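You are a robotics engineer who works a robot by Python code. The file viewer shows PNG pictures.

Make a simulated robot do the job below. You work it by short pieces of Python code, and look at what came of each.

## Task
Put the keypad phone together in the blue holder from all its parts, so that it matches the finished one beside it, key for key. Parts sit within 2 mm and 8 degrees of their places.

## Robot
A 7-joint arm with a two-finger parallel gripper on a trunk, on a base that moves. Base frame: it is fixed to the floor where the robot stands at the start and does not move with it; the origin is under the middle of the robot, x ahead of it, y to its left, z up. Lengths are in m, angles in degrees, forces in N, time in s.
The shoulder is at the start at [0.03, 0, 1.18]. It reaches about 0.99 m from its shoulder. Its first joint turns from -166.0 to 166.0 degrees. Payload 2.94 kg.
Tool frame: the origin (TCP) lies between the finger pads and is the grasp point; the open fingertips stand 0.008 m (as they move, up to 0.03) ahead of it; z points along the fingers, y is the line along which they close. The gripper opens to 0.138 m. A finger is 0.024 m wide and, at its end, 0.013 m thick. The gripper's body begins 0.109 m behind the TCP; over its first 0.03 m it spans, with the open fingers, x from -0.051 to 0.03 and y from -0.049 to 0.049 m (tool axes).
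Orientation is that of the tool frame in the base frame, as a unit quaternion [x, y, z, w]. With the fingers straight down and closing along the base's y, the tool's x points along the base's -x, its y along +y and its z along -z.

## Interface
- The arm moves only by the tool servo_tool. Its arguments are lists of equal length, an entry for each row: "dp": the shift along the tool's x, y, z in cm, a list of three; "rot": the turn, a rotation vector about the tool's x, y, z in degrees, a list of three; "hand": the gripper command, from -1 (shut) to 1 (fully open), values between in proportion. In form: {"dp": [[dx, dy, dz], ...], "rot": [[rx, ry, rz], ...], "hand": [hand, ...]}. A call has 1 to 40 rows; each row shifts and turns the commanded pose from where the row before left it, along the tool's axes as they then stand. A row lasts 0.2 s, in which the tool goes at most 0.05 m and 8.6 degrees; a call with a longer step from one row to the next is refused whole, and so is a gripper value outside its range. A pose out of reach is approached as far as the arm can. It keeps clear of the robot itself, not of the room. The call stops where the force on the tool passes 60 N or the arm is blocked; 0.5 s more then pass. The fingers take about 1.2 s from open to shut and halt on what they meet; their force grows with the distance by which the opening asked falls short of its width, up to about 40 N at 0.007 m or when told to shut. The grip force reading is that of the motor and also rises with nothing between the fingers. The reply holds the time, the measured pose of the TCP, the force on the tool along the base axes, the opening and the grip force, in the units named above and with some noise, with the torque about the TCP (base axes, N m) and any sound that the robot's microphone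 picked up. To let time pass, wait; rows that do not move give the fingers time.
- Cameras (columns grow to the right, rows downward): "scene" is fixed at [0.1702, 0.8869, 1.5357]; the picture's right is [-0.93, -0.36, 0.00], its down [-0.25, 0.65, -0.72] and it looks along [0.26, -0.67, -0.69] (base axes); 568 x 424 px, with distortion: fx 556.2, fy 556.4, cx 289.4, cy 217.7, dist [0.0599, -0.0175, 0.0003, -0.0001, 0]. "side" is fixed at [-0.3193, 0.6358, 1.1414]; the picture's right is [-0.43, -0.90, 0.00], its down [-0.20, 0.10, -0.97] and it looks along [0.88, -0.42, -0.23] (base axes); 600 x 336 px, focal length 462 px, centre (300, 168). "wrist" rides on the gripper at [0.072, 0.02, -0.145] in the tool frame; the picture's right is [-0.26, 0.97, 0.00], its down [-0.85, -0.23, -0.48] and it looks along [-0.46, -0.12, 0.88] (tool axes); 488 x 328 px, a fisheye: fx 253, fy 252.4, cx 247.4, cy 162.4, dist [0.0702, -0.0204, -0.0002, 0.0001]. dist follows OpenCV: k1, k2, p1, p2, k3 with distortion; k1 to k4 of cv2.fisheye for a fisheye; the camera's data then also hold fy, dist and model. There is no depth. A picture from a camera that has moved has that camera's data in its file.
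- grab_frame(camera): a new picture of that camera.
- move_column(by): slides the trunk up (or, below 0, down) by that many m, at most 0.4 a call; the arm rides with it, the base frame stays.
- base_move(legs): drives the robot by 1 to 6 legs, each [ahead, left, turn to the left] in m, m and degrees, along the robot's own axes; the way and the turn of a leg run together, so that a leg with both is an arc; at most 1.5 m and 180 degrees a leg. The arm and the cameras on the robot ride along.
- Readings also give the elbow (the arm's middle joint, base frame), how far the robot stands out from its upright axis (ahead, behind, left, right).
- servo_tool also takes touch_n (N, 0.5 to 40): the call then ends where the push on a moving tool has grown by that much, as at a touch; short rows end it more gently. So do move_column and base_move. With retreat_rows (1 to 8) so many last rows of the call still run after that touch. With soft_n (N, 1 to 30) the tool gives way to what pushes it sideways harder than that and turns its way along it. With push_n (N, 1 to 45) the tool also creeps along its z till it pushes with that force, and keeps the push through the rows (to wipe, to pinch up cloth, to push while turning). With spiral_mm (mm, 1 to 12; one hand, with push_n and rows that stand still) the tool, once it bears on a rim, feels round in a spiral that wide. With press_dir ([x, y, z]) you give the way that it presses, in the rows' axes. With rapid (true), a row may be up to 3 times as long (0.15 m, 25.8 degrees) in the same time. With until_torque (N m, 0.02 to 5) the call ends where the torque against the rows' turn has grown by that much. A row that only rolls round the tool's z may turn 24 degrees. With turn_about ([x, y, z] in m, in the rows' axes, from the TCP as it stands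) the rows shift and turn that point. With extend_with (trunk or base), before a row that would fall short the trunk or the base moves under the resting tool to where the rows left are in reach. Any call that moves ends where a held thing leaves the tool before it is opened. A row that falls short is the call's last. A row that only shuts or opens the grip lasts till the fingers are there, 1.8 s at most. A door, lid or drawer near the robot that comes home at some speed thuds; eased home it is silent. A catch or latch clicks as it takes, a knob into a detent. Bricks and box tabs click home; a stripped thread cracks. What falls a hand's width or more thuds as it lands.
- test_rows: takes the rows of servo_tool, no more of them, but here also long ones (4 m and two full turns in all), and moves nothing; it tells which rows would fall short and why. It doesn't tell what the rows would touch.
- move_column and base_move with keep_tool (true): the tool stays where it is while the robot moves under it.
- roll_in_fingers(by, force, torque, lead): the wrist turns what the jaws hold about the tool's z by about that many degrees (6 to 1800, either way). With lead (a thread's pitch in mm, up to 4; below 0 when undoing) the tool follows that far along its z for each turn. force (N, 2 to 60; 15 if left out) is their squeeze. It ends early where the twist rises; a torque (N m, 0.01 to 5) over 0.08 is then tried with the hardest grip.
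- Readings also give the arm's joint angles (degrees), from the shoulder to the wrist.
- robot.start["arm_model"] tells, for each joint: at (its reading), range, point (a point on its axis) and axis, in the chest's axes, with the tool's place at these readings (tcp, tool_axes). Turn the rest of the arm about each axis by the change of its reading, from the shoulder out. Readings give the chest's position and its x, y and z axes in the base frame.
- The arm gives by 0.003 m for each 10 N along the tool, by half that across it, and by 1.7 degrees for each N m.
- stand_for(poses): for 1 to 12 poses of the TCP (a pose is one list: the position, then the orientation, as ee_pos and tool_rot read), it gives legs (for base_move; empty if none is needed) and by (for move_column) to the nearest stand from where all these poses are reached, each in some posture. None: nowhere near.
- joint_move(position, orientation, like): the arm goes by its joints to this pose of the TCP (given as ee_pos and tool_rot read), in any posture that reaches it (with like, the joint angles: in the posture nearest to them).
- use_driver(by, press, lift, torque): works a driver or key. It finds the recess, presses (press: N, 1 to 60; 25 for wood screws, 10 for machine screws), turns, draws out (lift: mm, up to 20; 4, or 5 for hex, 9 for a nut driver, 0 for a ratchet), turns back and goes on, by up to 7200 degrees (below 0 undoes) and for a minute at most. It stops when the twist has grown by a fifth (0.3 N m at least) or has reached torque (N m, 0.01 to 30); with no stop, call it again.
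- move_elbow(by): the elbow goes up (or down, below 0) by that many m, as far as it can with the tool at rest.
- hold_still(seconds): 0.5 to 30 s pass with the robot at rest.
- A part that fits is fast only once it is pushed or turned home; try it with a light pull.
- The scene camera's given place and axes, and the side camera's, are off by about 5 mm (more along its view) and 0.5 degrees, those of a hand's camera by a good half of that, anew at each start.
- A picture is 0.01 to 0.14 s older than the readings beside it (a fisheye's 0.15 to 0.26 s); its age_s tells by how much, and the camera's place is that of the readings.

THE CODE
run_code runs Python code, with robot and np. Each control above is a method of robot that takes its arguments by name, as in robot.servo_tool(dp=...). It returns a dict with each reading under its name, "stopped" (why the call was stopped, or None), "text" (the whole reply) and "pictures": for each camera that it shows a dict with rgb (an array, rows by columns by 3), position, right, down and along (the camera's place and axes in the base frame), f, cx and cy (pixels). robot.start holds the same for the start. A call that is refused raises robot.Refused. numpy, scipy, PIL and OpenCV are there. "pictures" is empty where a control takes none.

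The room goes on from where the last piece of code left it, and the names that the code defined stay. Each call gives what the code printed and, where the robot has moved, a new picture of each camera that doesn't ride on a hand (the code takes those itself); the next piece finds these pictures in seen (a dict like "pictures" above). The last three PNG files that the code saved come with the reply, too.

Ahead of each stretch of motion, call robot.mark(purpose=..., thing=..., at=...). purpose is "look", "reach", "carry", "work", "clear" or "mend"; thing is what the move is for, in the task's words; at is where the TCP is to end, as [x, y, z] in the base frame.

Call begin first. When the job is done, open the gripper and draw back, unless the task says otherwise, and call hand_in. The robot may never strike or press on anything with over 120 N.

Request:
begin()

```text
The code runs in /workdir/runs/start0.
t: 0.0
ee_pos: [0.083, 0.446, 1.0746]
tool_rot: [0.0, 1.0, 0.0, 0.0]
wrist_force: [-0.3, 0.2, -0.4]
wrist_torque: [-0.02, 0.01, 0.0]
grip_width: 0.1379
gripper_force: 0.0
joint angles: [-88.2, 17.3, -5.9, 106.9, 2.1, 55.9, 81.4]
elbow: [0.0395, 0.1413, 1.5124]
trunk travel left (down, up): [-0.4, 0.054]
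robot x, y, heading: [0.0029, -0.0013, 0.1]
stands out: [0.283, 0.283, 0.538, 0.283]
chest position: [0.0007, 0.0002, 1.1797]
chest axes: [[1.0, 0.0, 0.0], [0.0, 1.0, 0.0], [0.0, 0.0, 1.0]]
at 0 s; pictures: scene, side
```

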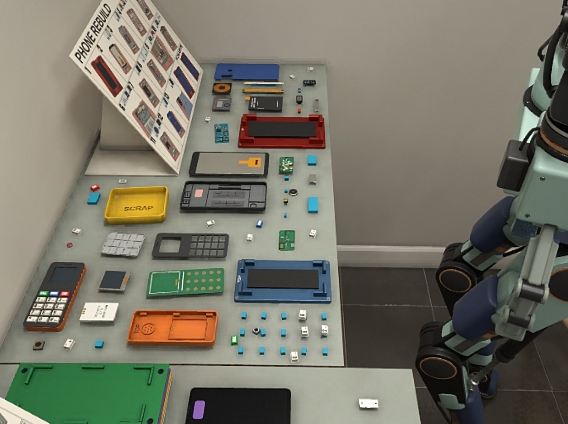

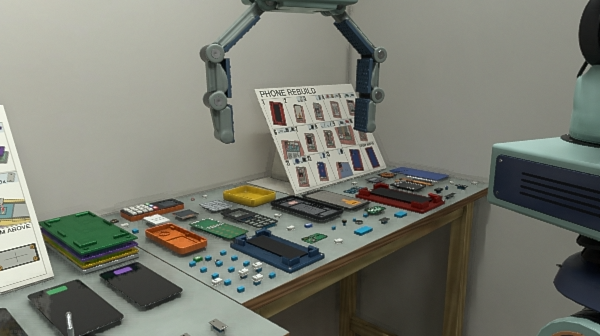

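```python
import numpy as np, cv2
from PIL import Image
print(robot.start.keys())
for k,v in robot.start.items():
    if k!='pictures': print(k, v)
pics=robot.start['pictures']
for k,v in pics.items():
    print(k,{a:b for a,b in v.items() if a!='rgb'})
w=robot.grab_frame(camera='wrist')
print(w['text'])
pw=w['pictures']['wrist']
print({a:b for a,b in pw.items() if a!='rgb'})
Image.fromarray(pw['rgb']).resize((976,656),Image.LANCZOS).save('w0.png')
Image.fromarray(pics['scene']['rgb'][170:380,0:350]).resize((1400,840),Image.LANCZOS).save('s0.png')
Image.fromarray(pics['side']['rgb'][150:336,80:420]).resize((1360,744),Image.LANCZOS).save('d0.png')
```

```text
dict_keys(['stopped', 'text', 't', 'ee_pos', 'tool_rot', 'wrist_force', 'wrist_torque', 'grip_width', 'gripper_force', 'joint angles', 'elbow', 'trunk travel left (down, up)', 'robot x, y, heading', 'stands out', 'chest position', 'chest axes', 'pictures', 'arm_model'])
stopped None
text t: 0.0
ee_pos: [0.083, 0.446, 1.0746]
tool_rot: [0.0, 1.0, 0.0, 0.0]
wrist_force: [-0.3, 0.2, -0.4]
wrist_torque: [-0.02, 0.01, 0.0]
grip_width: 0.1379
gripper_force: 0.0
joint angles: [-88.2, 17.3, -5.9, 106.9, 2.1, 55.9, 81.4]
elbow: [0.0395, 0.1413, 1.5124]
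trunk travel left (down, up): [-0.4, 0.054]
robot x, y, heading: [0.0029, -0.0013, 0.1]
stands out: [0.283, 0.283, 0.538, 0.283]
chest position: [0.0007, 0.0002, 1.1797]
chest axes: [[1.0, 0.0, 0.0], [0.0, 1.0, 0.0], [0.0, 0.0, 1.0]]
t 0.0
ee_pos [0.083, 0.446, 1.0746]
tool_rot [0.0, 1.0, 0.0, 0.0]
wrist_force [-0.3, 0.2, -0.4]
wrist_torque [-0.02, 0.01, 0.0]
grip_width 0.1379
gripper_force 0.0
joint angles [-88.2, 17.3, -5.9, 106.9, 2.1, 55.9, 81.4]
elbow [0.0395, 0.1413, 1.5124]
trunk travel left (down, up) [-0.4, 0.054]
robot x, y, heading [0.0029, -0.0013, 0.1]
stands out [0.283, 0.283, 0.538, 0.283]
chest position [0.0007, 0.0002, 1.1797]
chest axes [[1.0, 0.0, 0.0], [0.0, 1.0, 0.0], [0.0, 0.0, 1.0]]
arm_model {'at': [-88.19, 17.29, -5.86, 106.87, 2.1, 55.92, 81.41], 'range': [[-164.0, 164.0], [-84.0, 118.0], [-147.0, 147.0], [2.0, 147.0], [-164.0, 164.0], [-115.0, 115.0], [-172.0, 172.0]], 'point': [[0.03, 0.0, -0.14], [0.03, 0.0, 0.0], [0.031, 0.0321, 0.1031], [0.0379, 0.1393, 0.3336], [0.0534, 0.2502, 0.2992], [0.0828, 0.4452, 0.1659], [0.0828, 0.4452, 0.0959]], 'axis': [[0.0, 0.0, -1.0], [-0.9995, 0.0316, 0.0], [0.0094, 0.2971, 0.9548], [-0.9912, 0.1288, -0.0303], [0.1236, 0.8192, -0.5601], [-0.9888, 0.1493, 0.0001], [0.0, 0.0003, -1.0]], 'slides': [False, False, False, False, False, False, False], 'tcp': [0.0828, 0.4452, -0.1061], 'tool_axes': [[-1.0, -0.0002, 0.0], [-0.0002, 1.0, 0.0003], [0.0, 0.0003, -1.0]]}
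scene {'position': array([0.1702, 0.8869, 1.5357]), 'right': array([-0.9314, -0.364 ,  0.    ]), 'down': array([-0.2528,  0.647 , -0.7193]), 'along': array([ 0.2618, -0.67  , -0.6946]), 'f': 556.2, 'cx': 289.4, 'cy': 217.7, 'fy': 556.4, 'dist': array([ 0.0599, -0.0175,  0.0003, -0.0001,  0.    ]), 'model': 'radial', 'age_s': 0.111}
wrist {'position': array([0.0113, 0.465 , 1.2194]), 'right': array([0.2619, 0.9651, 0.001 ]), 'down': array([ 0.8489, -0.2309,  0.4754]), 'along': array([ 0.459 , -0.1237, -0.8798]), 'f': 253.0, 'cx': 247.4, 'cy': 162.4, 'fy': 252.4, 'dist': array([ 0.0702, -0.0204, -0.0002,  0.0001]), 'model': 'fisheye', 'age_s': 0.233}
side {'position': array([-0.3193,  0.6358,  1.1414]), 'right': array([-0.4318, -0.902 ,  0.    ]), 'down': array([-0.2045,  0.0979, -0.974 ]), 'along': array([ 0.8785, -0.4205, -0.2267]), 'f': 461.6, 'cx': 300.0, 'cy': 168.0, 'age_s': 0.106}
taken
{'position': array([0.0113, 0.465 , 1.2194]), 'right': array([0.2619, 0.9651, 0.001 ]), 'down': array([ 0.8489, -0.2309,  0.4754]), 'along': array([ 0.459 , -0.1237, -0.8798]), 'f': 253.0, 'cx': 247.4, 'cy': 162.4, 'fy': 252.4, 'dist': array([ 0.0702, -0.0204, -0.0002,  0.0001]), 'model': 'fisheye', 'age_s': 0.233}
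at 0 s; pictures: w0.png, s0.png, d0.png
```

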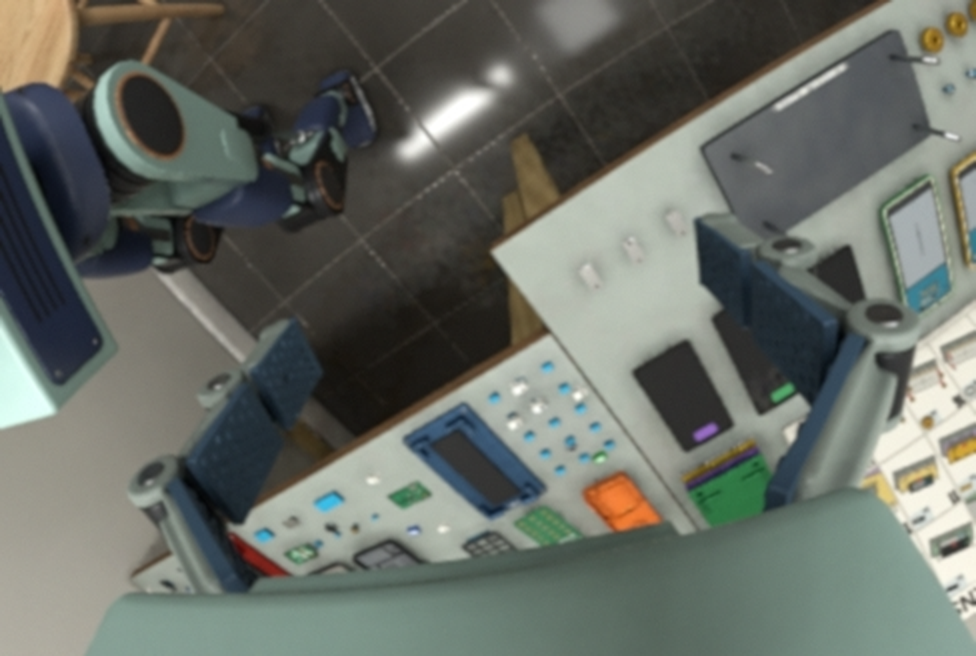

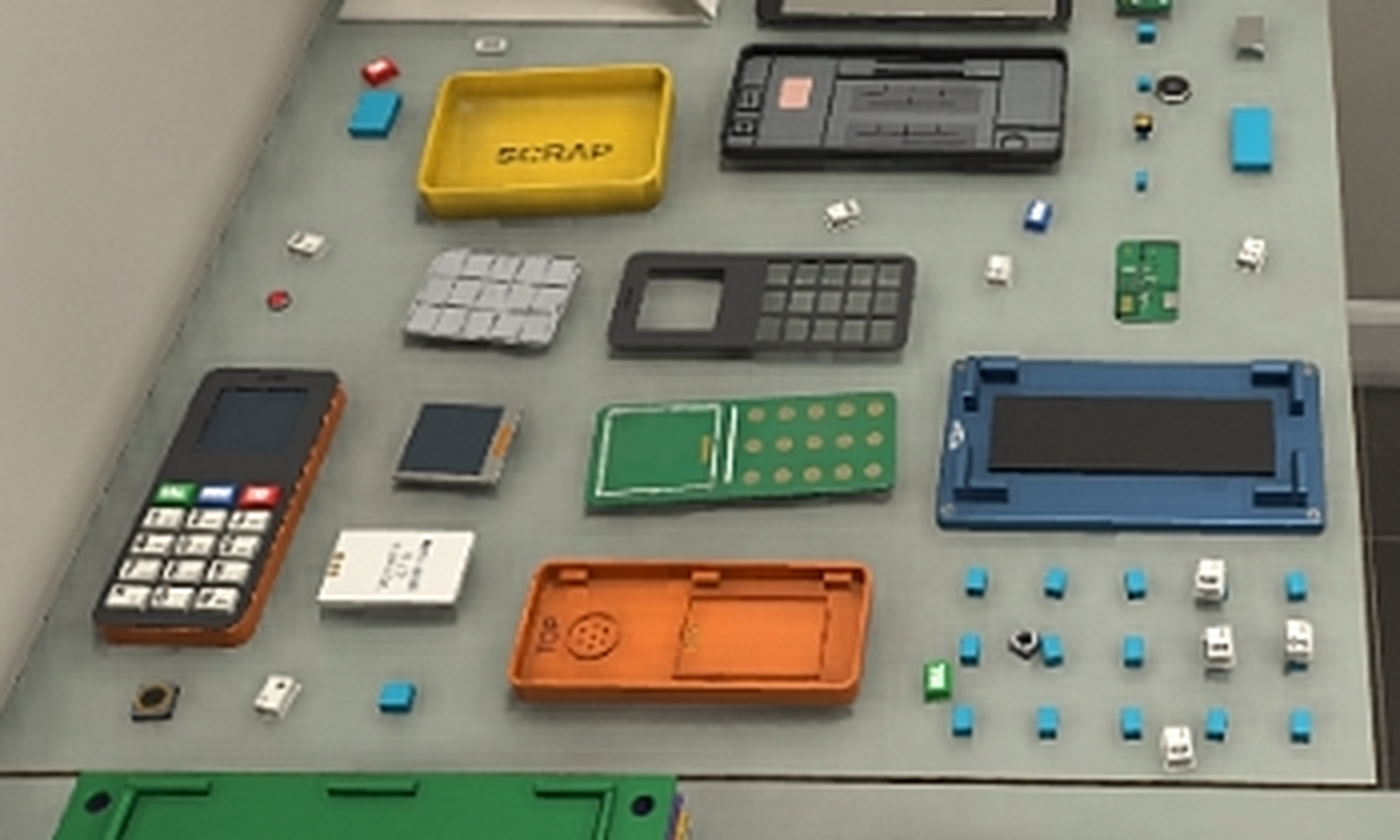

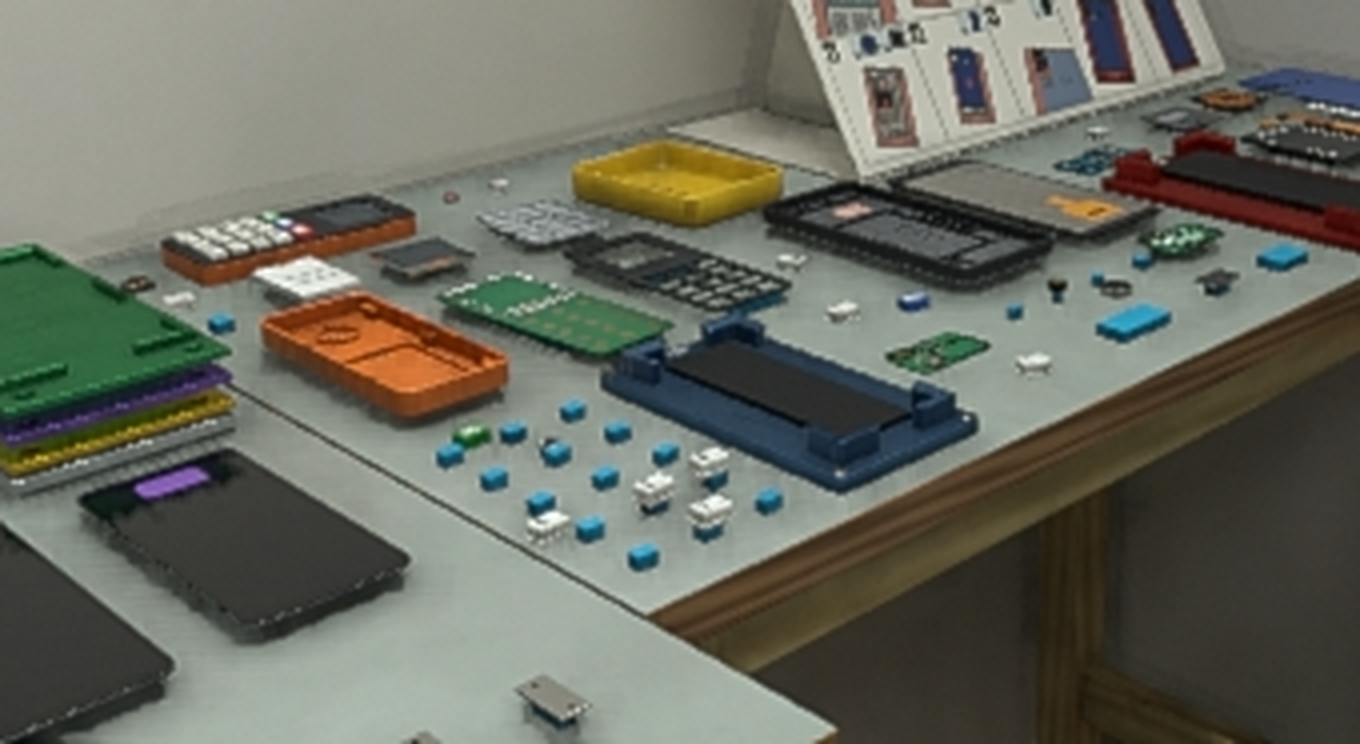

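```python
lib = r'''
import numpy as np, cv2
from PIL import Image, ImageDraw
from scipy.spatial.transform import Rotation as Rot
def Kmat(c): return np.array([[c['f'],0,c['cx']],[0,c.get('fy',c['f']),c['cy']],[0,0,1.]])
def Rc(c):
    M=np.array([c['right'],c['down'],c['along']],float)
    u,s,vt=np.linalg.svd(M); return u@vt
def proj(c,P):
    P=np.atleast_2d(np.asarray(P,float))
    X=(P-np.asarray(c['position']))@Rc(c).T
    fx=c['f']; fy=c.get('fy',fx); m=c.get('model')
    if m=='fisheye':
        r=np.hypot(X[:,0],X[:,1]); th=np.arctan2(r,X[:,2]); k=c['dist']
        td=th*(1+k[0]*th**2+k[1]*th**4+k[2]*th**6+k[3]*th**8)
        s=td/np.maximum(r,1e-12); x=X[:,0]*s; y=X[:,1]*s
    else:
        x=X[:,0]/X[:,2]; y=X[:,1]/X[:,2]
        if m=='radial':
            k1,k2,p1,p2,k3=c['dist']; r2=x*x+y*y; g=1+k1*r2+k2*r2*r2+k3*r2**3
            x,y=x*g+2*p1*x*y+p2*(r2+2*x*x), y*g+p1*(r2+2*y*y)+2*p2*x*y
    return np.stack([fx*x+c['cx'],fy*y+c['cy']],1)
def ray(c,uv):
    uv=np.atleast_2d(np.asarray(uv,float)); m=c.get('model'); fx=c['f']; fy=c.get('fy',fx)
    if m=='fisheye':
        x=(uv[:,0]-c['cx'])/fx; y=(uv[:,1]-c['cy'])/fy; td=np.hypot(x,y); th=td.copy(); k=c['dist']
        for _ in range(20): th=td/(1+k[0]*th**2+k[1]*th**4+k[2]*th**6+k[3]*th**8)
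        s=np.sin(th)/np.maximum(td,1e-12); d=np.stack([x*s,y*s,np.cos(th)],1)
    else:
        if m=='radial': n=cv2.undistortPoints(uv.reshape(-1,1,2),Kmat(c),np.asarray(c['dist'])).reshape(-1,2)
        else: n=np.stack([(uv[:,0]-c['cx'])/fx,(uv[:,1]-c['cy'])/fy],1)
        d=np.c_[n,np.ones(len(n))]; d/=np.linalg.norm(d,axis=1)[:,None]
    return d@Rc(c)
def onz(c,uv,z):
    d=ray(c,uv); p=np.asarray(c['position']); t=(z-p[2])/d[:,2]; return p+d*t[:,None]
def tri(obs):
    A=np.zeros((3,3)); b=np.zeros(3)
    for c,uv in obs:
        d=ray(c,uv)[0]; M=np.eye(3)-np.outer(d,d); A+=M; b+=M@np.asarray(c['position'])
    P=np.linalg.solve(A,b)
    return P,[np.round(proj(c,P)[0]-np.array(uv),2) for c,uv in obs]
def ortho(c,x0,x1,y0,y1,z,res,interp=cv2.INTER_CUBIC):
    # picture: up = +x, left = +y
    xs=x1-(np.arange(int(round((x1-x0)/res)))+.5)*res; ys=y1-(np.arange(int(round((y1-y0)/res)))+.5)*res
    X,Y=np.meshgrid(xs,ys,indexing='ij'); uv=proj(c,np.c_[X.ravel(),Y.ravel(),np.full(X.size,z)]).astype(np.float32)
    im=cv2.remap(np.asarray(c['rgb'],np.float32),uv[:,0].reshape(X.shape),uv[:,1].reshape(X.shape),interp)
    return np.clip(im,0,255).astype(np.uint8)
def grid(im,x0,x1,y0,y1,res,step=0.01,lab=1,alpha=70):
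    I=Image.fromarray(im).convert('RGBA'); O=Image.new('RGBA',I.size,(0,0,0,0)); d=ImageDraw.Draw(O)
    for i in range(int(np.ceil(x0/step-1e-6)),int(np.floor(x1/step+1e-6))+1):
        v=(x1-i*step)/res-.5; d.line([(0,v),(I.size[0],v)],fill=(255,255,0,alpha))
        if i%lab==0: d.text((2,v+1),'%.0f'%(i*step*1000),fill=(255,0,255,255))
    for i in range(int(np.ceil(y0/step-1e-6)),int(np.floor(y1/step+1e-6))+1):
        u=(y1-i*step)/res-.5; d.line([(u,0),(u,I.size[1])],fill=(255,255,0,alpha))
        if i%lab==0: d.text((u+2,2),'%.0f'%(i*step*1000),fill=(255,0,255,255))
    return Image.alpha_composite(I,O).convert('RGB')
def og(c,x0,x1,y0,y1,z,res,step=0.01,lab=1,alpha=70):
    return grid(ortho(c,x0,x1,y0,y1,z,res),x0,x1,y0,y1,res,step,lab,alpha)
def crop(c,u0,u1,v0,v1,s,tick=10):
    im=np.asarray(c['rgb'],np.float32)[v0:v1,u0:u1]
    im=np.clip(cv2.resize(im,None,fx=s,fy=s,interpolation=cv2.INTER_CUBIC),0,255).astype(np.uint8)
    I=Image.fromarray(im); d=ImageDraw.Draw(I)
    if tick:
        for u in range((u0+tick-1)//tick*tick,u1,tick):
            x=(u-u0+.5)*s-.5; d.line([(x,0),(x,6)],fill=(255,0,255)); d.text((x+2,5),str(u),fill=(255,0,255))
        for v in range((v0+tick-1)//tick*tick,v1,tick):
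            y=(v-v0+.5)*s-.5; d.line([(0,y),(6,y)],fill=(255,0,255)); d.text((8,y-4),str(v),fill=(255,0,255))
    return I
'''
open('lib.py','w').write(lib); exec(lib)
def avg(cam,n=8):
    fr=[robot.grab_frame(camera=cam)['pictures'][cam] for _ in range(n)]
    c=dict(fr[-1]); c['rgb']=np.mean([f['rgb'].astype(np.float32) for f in fr],0)
    for k in ('position','right','down','along'): c[k]=np.mean([f[k] for f in fr],0)
    return c
S0=avg('scene',12); D0=avg('side',12); W0=avg('wrist',12)
crop(S0,0,180,170,370,7).save('a.png')
crop(S0,170,350,170,370,7).save('b.png')
crop(D0,100,400,180,320,5).save('c.png')
print(robot.grab_frame(camera='scene').get('t'))
```

```text
None
at 0 s; pictures: a.png, b.png, c.png
```

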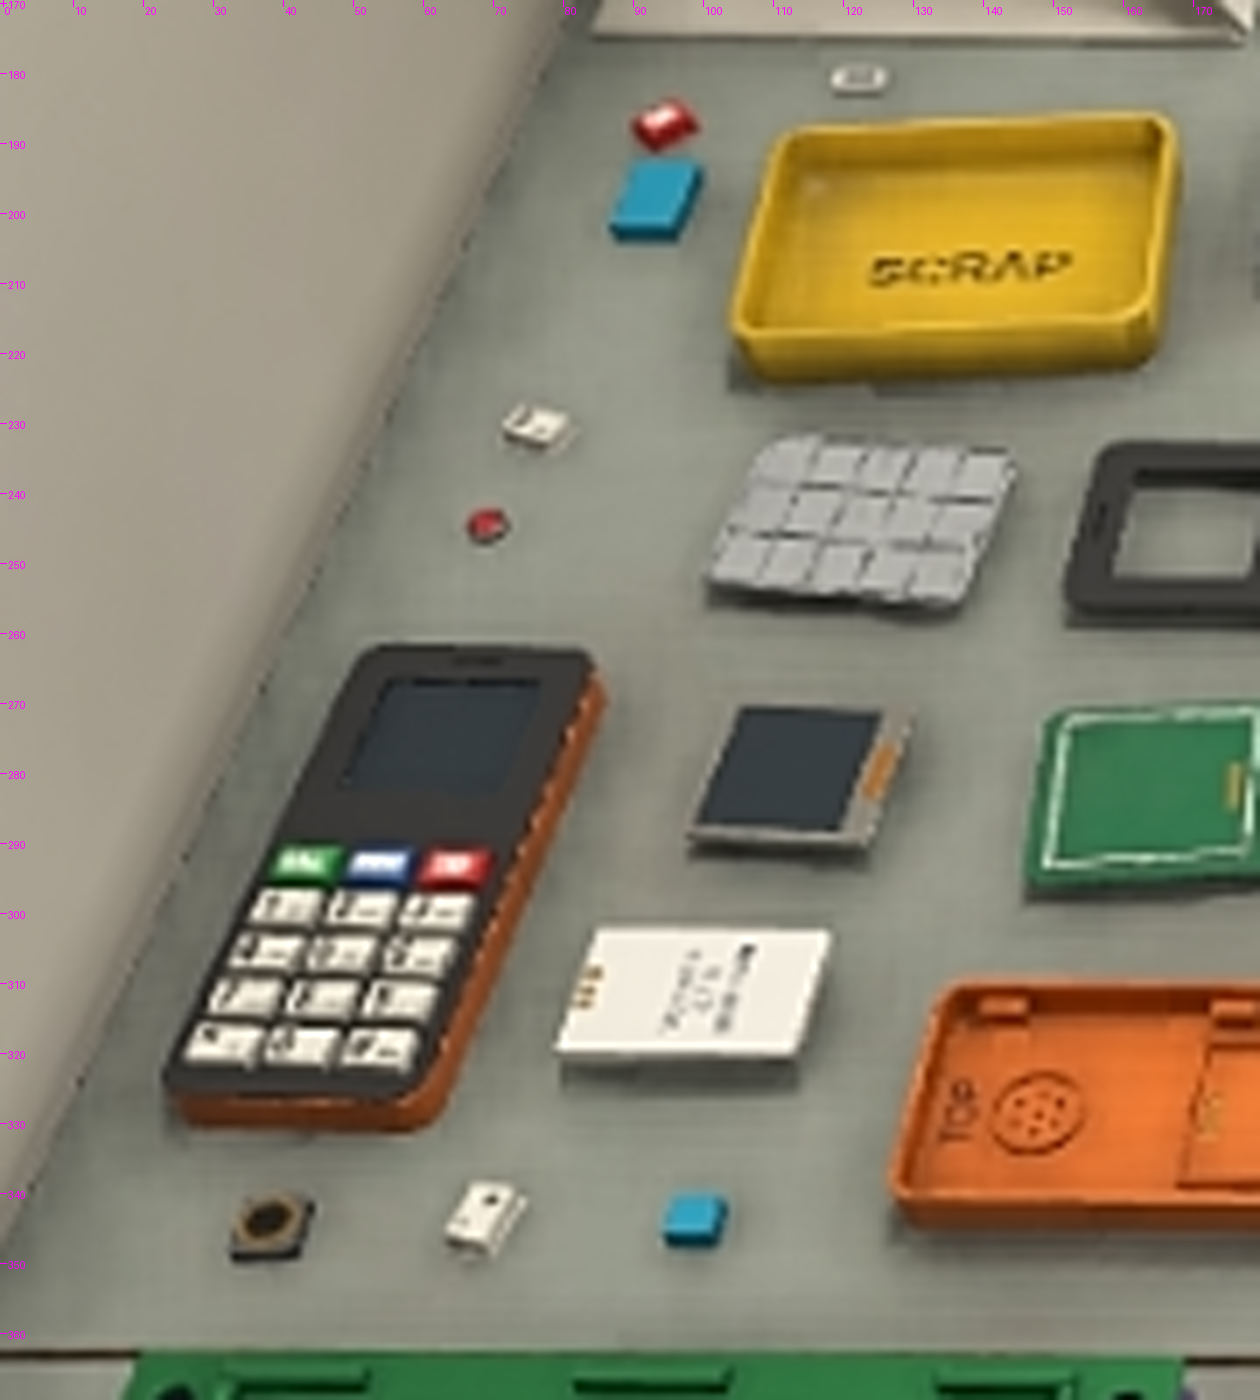

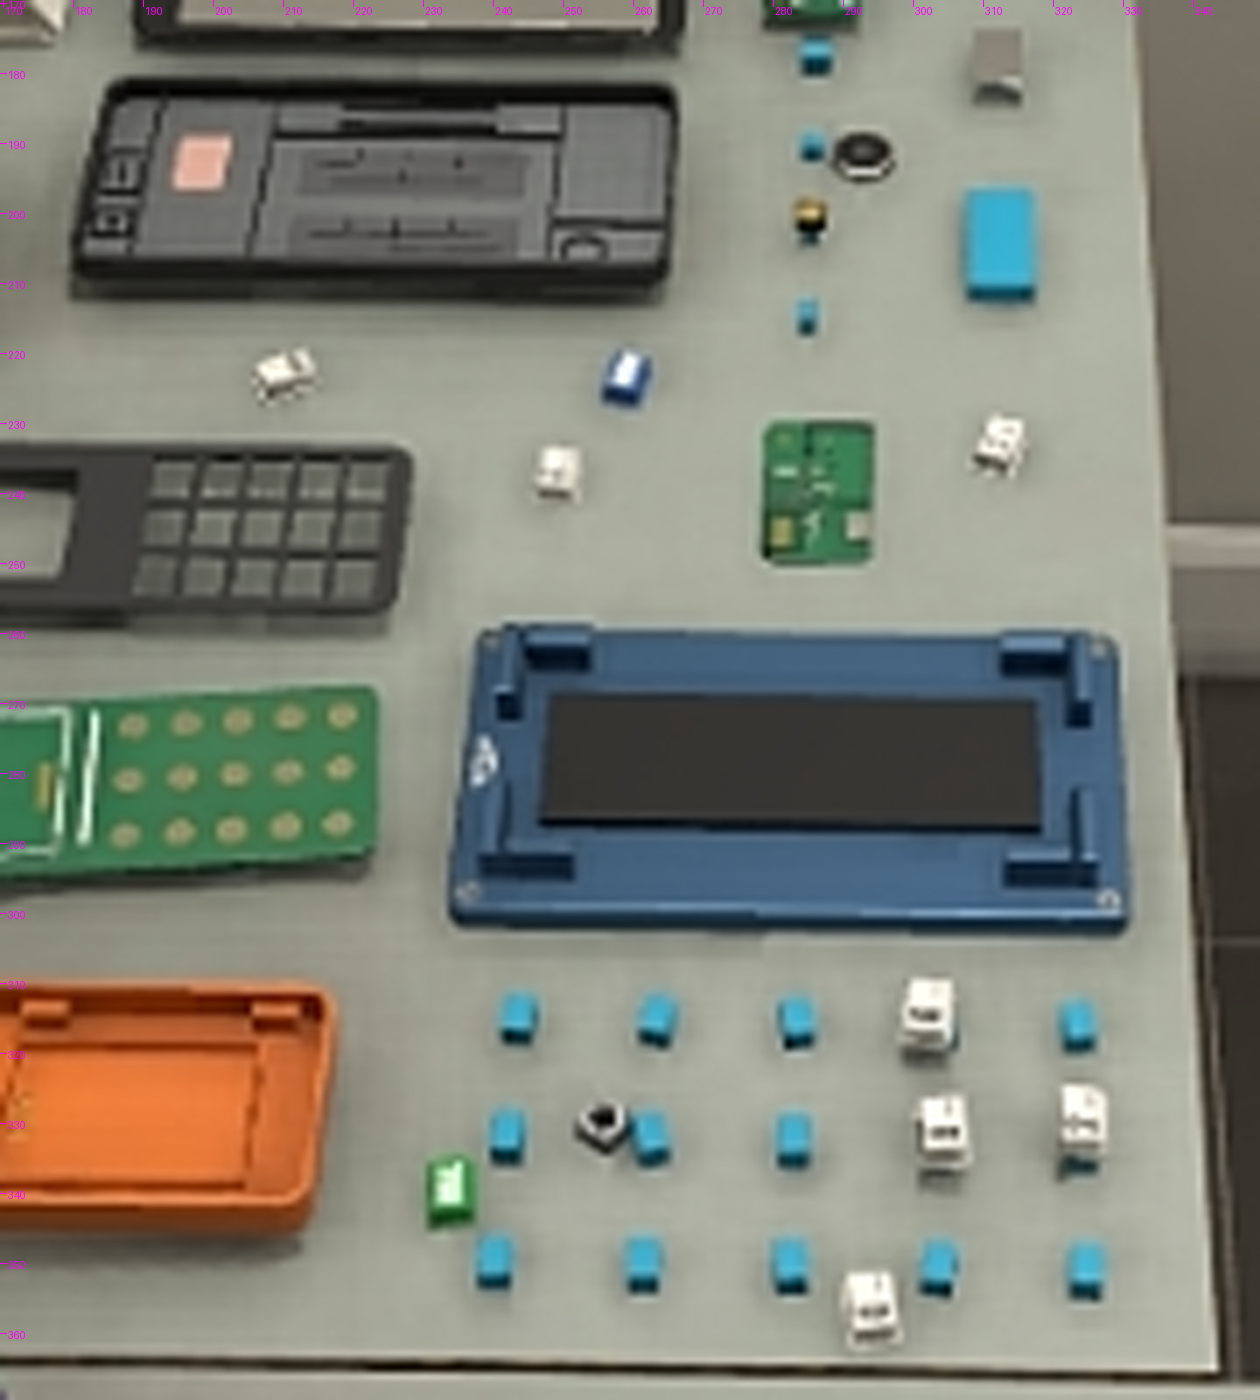

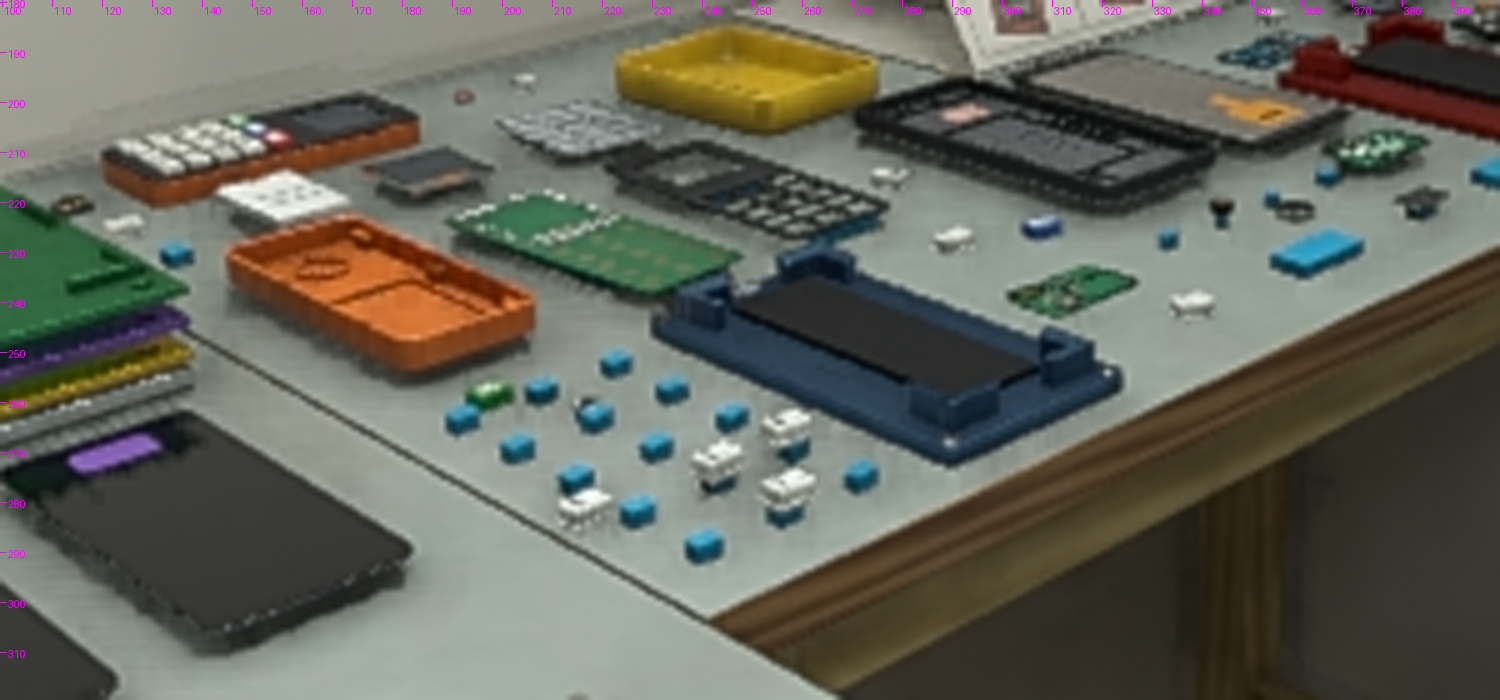

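```python
crop(S0,170,350,50,190,7).save('a.png')
crop(D0,300,500,150,250,7).save('b.png')
crop(W0,180,380,140,300,7).save('c.png')
# table corner and some pedestals
for s,d in [((343.5,365),(241,303.5)),((324.7,349.5),(240.2,287.5)),((240,348.5),(192,262)),((243.5,313.7),(222.7,251)),((323.5,314.8),(271.8,273.3)),((98.7,342.7),(135,229.5)),((312,203.3),(363,229))]:
    print(tri([(S0,s),(D0,d)]))
```

```text
(array([0.25652412, 0.45013693, 0.805741  ]), [array([-0.7 ,  2.77]), array([ 2.24, -1.93])])
(array([0.28951176, 0.44005852, 0.81295705]), [array([-0.77,  2.78]), array([ 2.2 , -1.88])])
(array([0.4075083 , 0.48528428, 0.81425749]), [array([-0.82,  2.85]), array([ 2.08, -1.64])])
(array([0.42924934, 0.42605761, 0.81459064]), [array([-0.83,  2.56]), array([ 1.85, -1.53])])
(array([0.31155973, 0.38065751, 0.81342044]), [array([-0.71,  2.17]), array([ 1.7 , -1.51])])
(array([0.60834469, 0.5530078 , 0.81505525]), [array([-1.14,  3.33]), array([ 2.17, -1.51])])
(array([0.41644088, 0.14089489, 0.8130985 ]), [array([-0.6 ,  1.29]), array([ 0.97, -0.94])])
at 0 s; pictures: a.png, b.png, c.png
```

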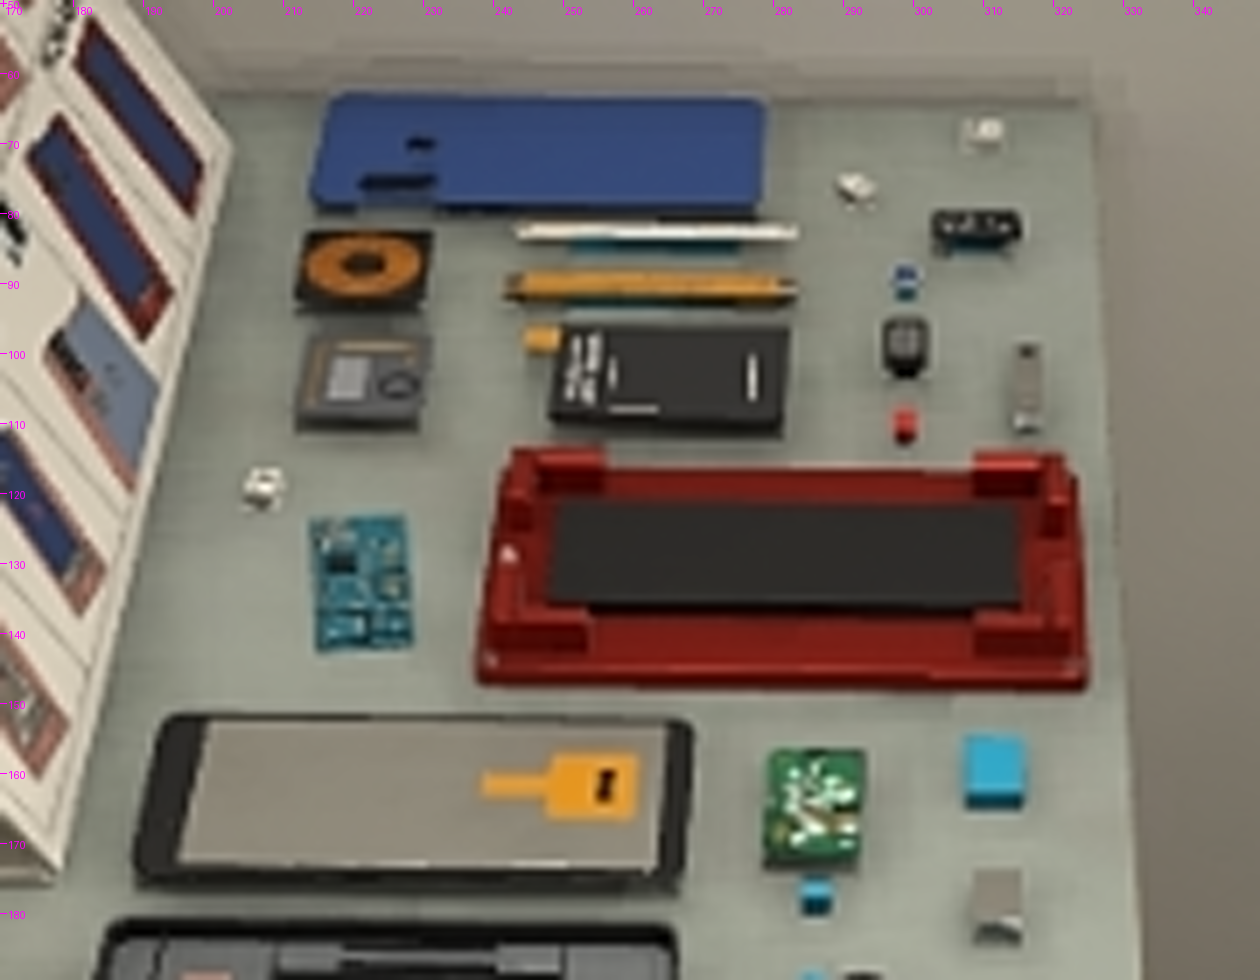

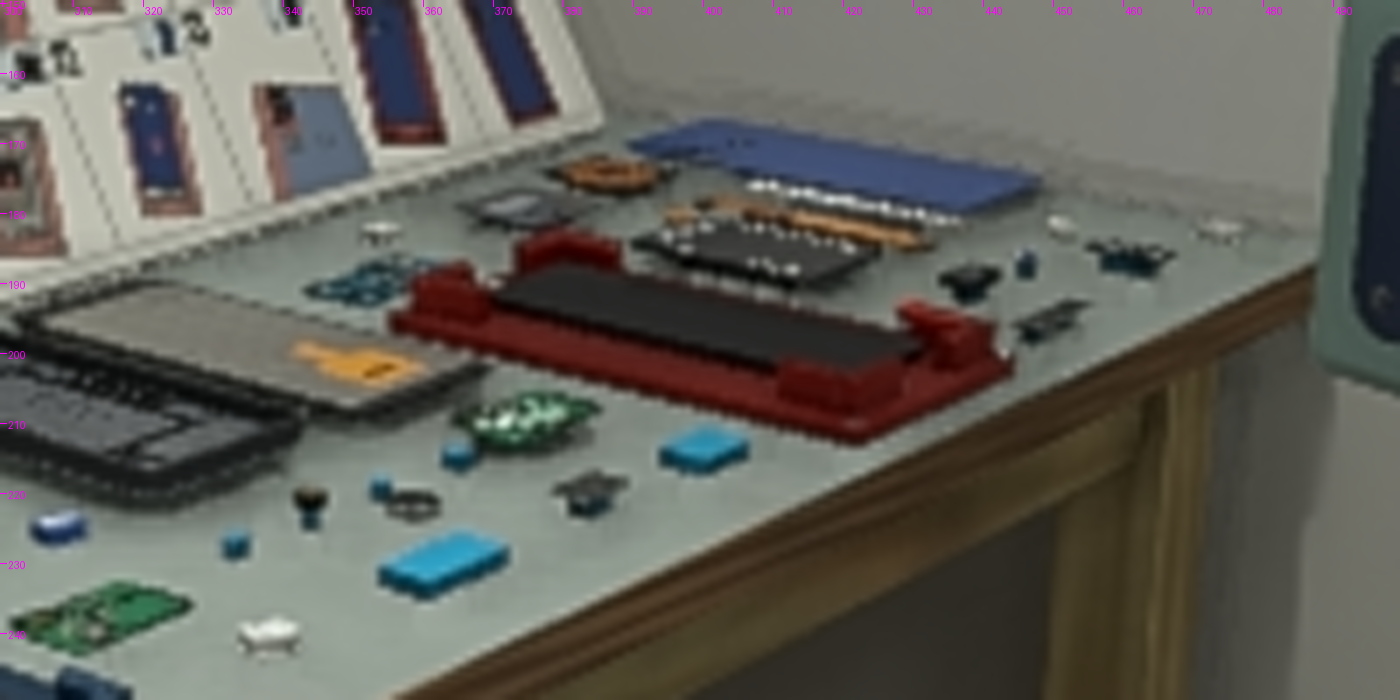

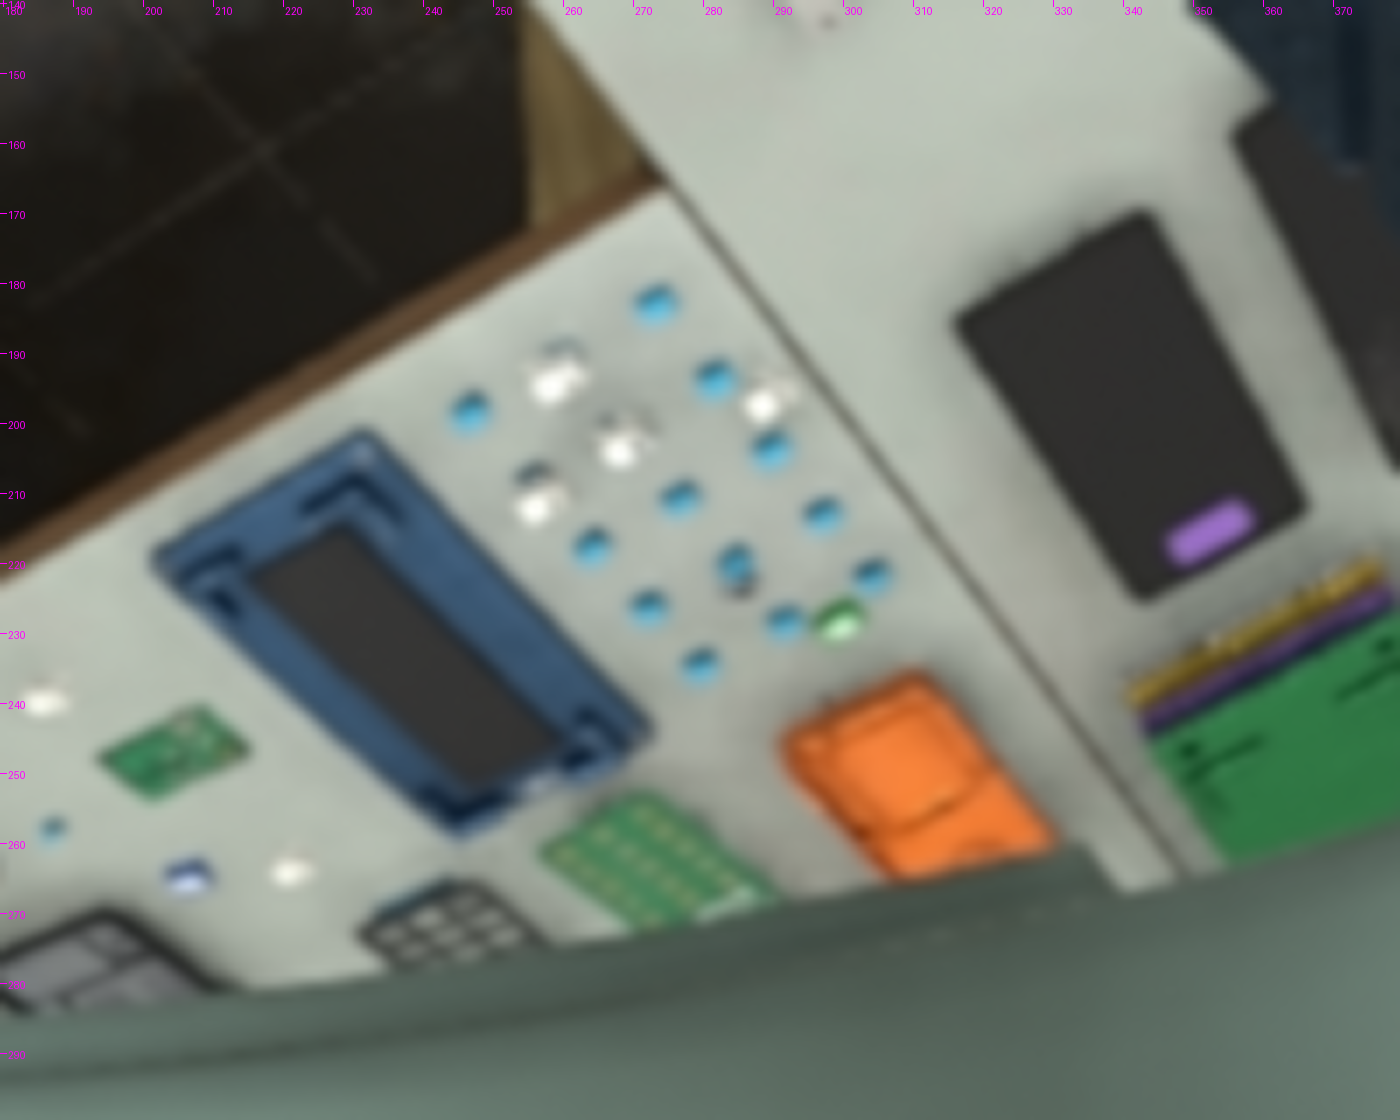

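```python
ZT=0.808
# bench axes from its edge
e=onz(S0,[(343.5,365),(325.5,66),(0,363),(200,364)],ZT); print(e)
v=e[0]-e[1]; v/=np.linalg.norm(v); print('edge dir',v,np.degrees(np.arctan2(v[1],v[0]))-90)
u=e[2]-e[0]; print(np.degrees(np.arctan2(u[1],u[0])))
TH=np.radians(21.0)
def setTH(t):
    global TH,RT
    TH=t; RT=np.array([[np.cos(TH),np.sin(TH),0],[-np.sin(TH),np.cos(TH),0],[0,0,1]])
setTH(np.radians(np.degrees(np.arctan2(v[1],v[0]))-90))
def camT(c):
    d=dict(c)
    for k in ('position','right','down','along'): d[k]=RT@np.asarray(c[k])
    return d
S0t=camT(S0)
og(S0t,0.36,0.90,-0.12,0.36,ZT+0.005,0.0004,0.05).save('a.png')
og(S0t,0.36,0.90,-0.66,-0.10,ZT+0.005,0.0004,0.05).save('b.png')
pts={'red':(94,187),'wA':(76,230),'wB':(69,343),'wC':(210,223),'blue':(259,223),'wD':(249,237),'wE':(312,233),'pF':(302,314),'pG':(304,331),'pH':(324,329),'wI':(294,356),'green':(234,339),'wJ':(207,119),'wK':(292,76),'wL':(310,68),'round':(293,191)}
for k,p in pts.items():
    P=onz(S0,p,ZT+0.004)[0]; print(k,P.round(3),(RT@P).round(3),np.hypot(P[0]-.03,P[1]).round(3))
```

```text
[[ 0.25665016  0.44675574  0.808     ]
 [ 0.56404816 -0.37972284  0.808     ]
 [ 0.72731304  0.62361437  0.808     ]
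 [ 0.45427326  0.52194896  0.808     ]]
edge dir [-0.3486053   0.93726962  0.        ] 20.40203267911103
20.594461640490152
red [0.834 0.248 0.812] [ 0.868 -0.058  0.812] 0.841
wA [0.792 0.36  0.812] [0.868 0.061 0.812] 0.843
wB [0.653 0.562 0.812] [0.808 0.299 0.812] 0.839
wC [0.575 0.256 0.812] [0.628 0.039 0.812] 0.602
blue [0.49  0.223 0.812] [0.537 0.038 0.812] 0.511
wD [0.493 0.262 0.812] [0.553 0.074 0.812] 0.532
wE [0.39  0.211 0.812] [0.439 0.062 0.812] 0.417
pF [0.344 0.386 0.812] [0.457 0.242 0.812] 0.498
pG [0.33  0.415 0.812] [0.454 0.274 0.812] 0.512
pH [0.303 0.4   0.812] [0.423 0.27  0.812] 0.484
wI [0.329 0.462 0.812] [0.469 0.318 0.812] 0.55
green [0.425 0.467 0.812] [0.561 0.29  0.812] 0.612
wJ [ 0.737 -0.045  0.812] [ 0.675 -0.299  0.812] 0.708
wK [ 0.625 -0.294  0.812] [ 0.483 -0.494  0.812] 0.664
wL [ 0.596 -0.349  0.812] [ 0.437 -0.534  0.812] 0.665
round [0.464 0.116 0.812] [ 0.475 -0.053  0.812] 0.449
at 0 s; pictures: a.png, b.png
```

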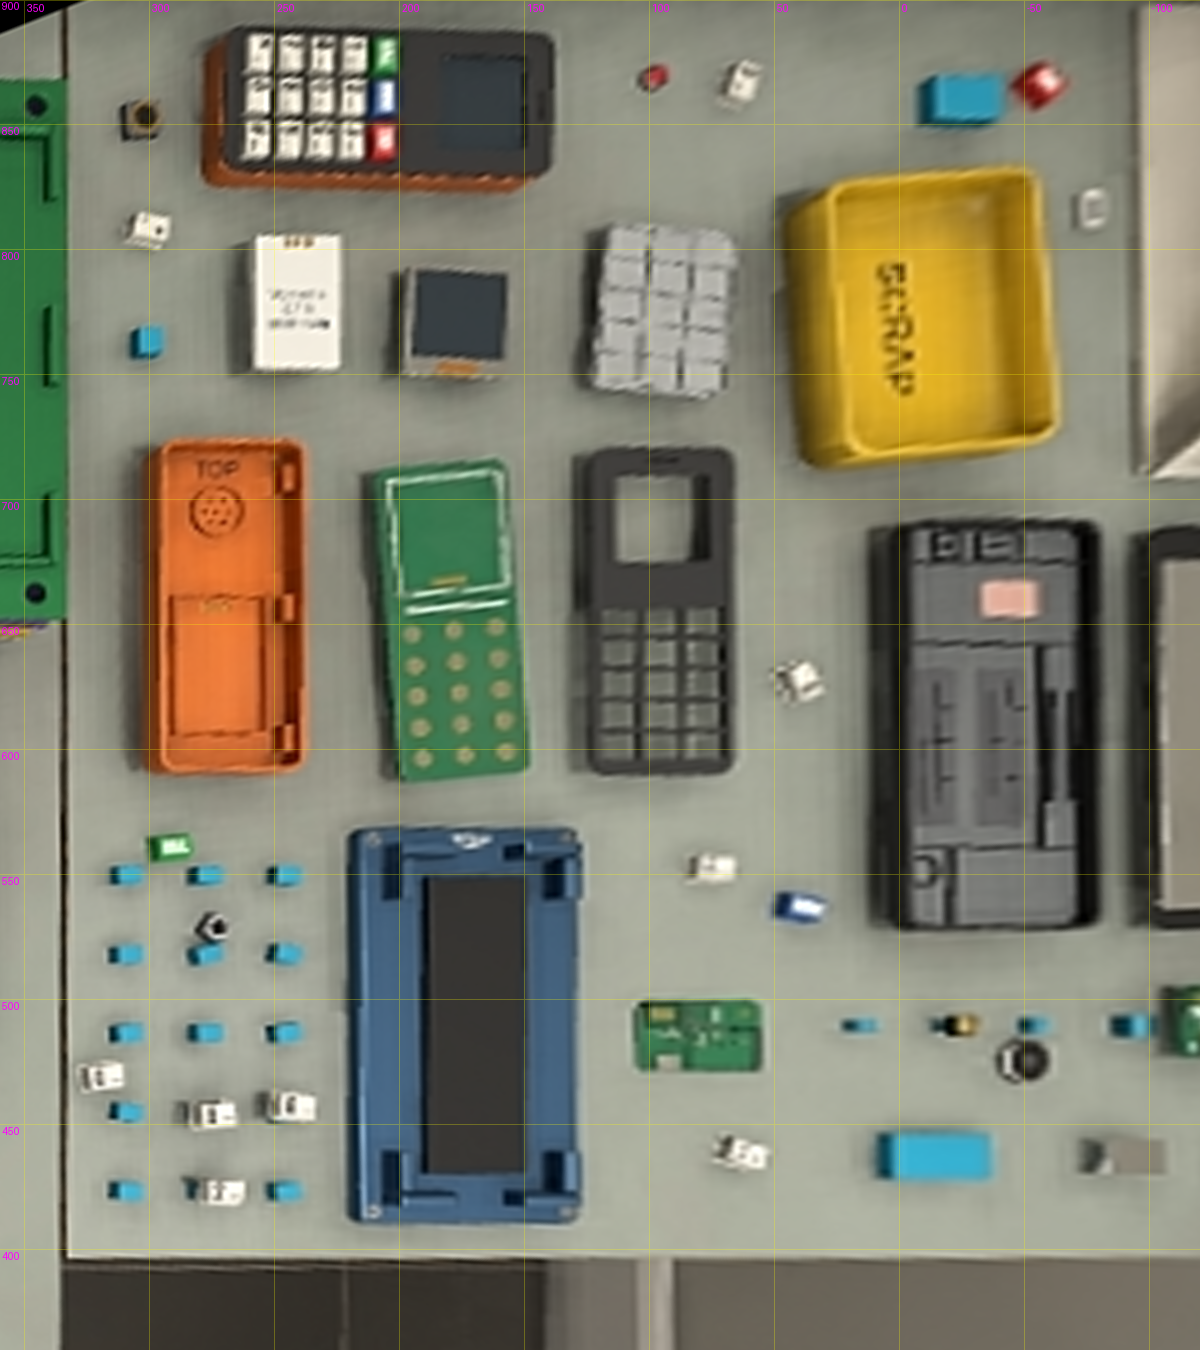

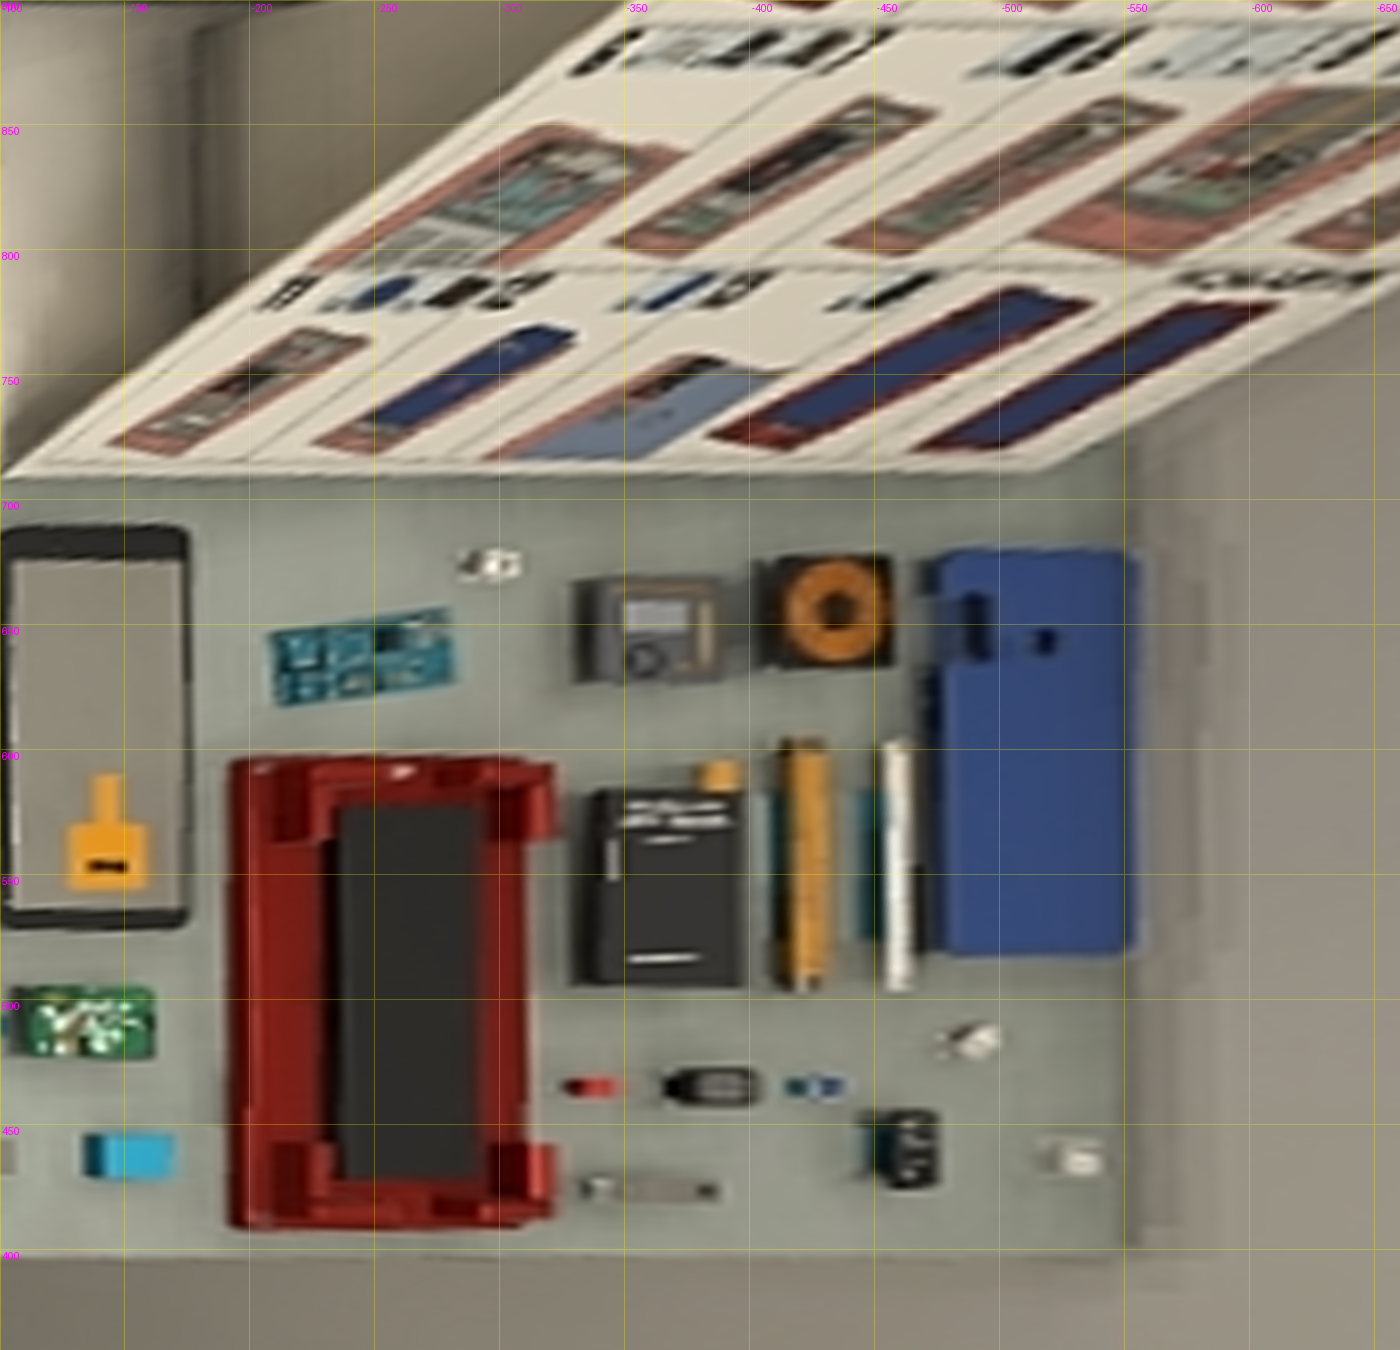

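```python
D0t=camT(D0)
def st(c,lo=40,hi=200):
    d=dict(c); d['rgb']=np.clip((c['rgb']-lo)*255/(hi-lo),0,255); return d
crop(st(S0,0,200),0,568,0,424,2,20).save('a.png')
crop(st(D0,40,180),0,600,0,336,2,20).save('b.png')
print(onz(S0t,[(345,267),(380,267),(420,268)],0.0))
print(onz(S0t,[(0,347),(40,262),(78,176)],ZT))
print(onz(D0t,[(100,213),(150,203),(200,193)],ZT))
```

```text
[[ 0.28841819 -0.56350005  0.        ]
 [ 0.16142549 -0.56582703  0.        ]
 [ 0.01752677 -0.56382763  0.        ]]
[[ 0.90976621  0.30404431  0.808     ]
 [ 0.90861171  0.13517835  0.808     ]
 [ 0.91077037 -0.09598835  0.808     ]]
[[0.93091328 0.30980223 0.808     ]
 [0.91909207 0.19449095 0.808     ]
 [0.90548585 0.06176771 0.808     ]]
at 0 s; pictures: a.png, b.png
```

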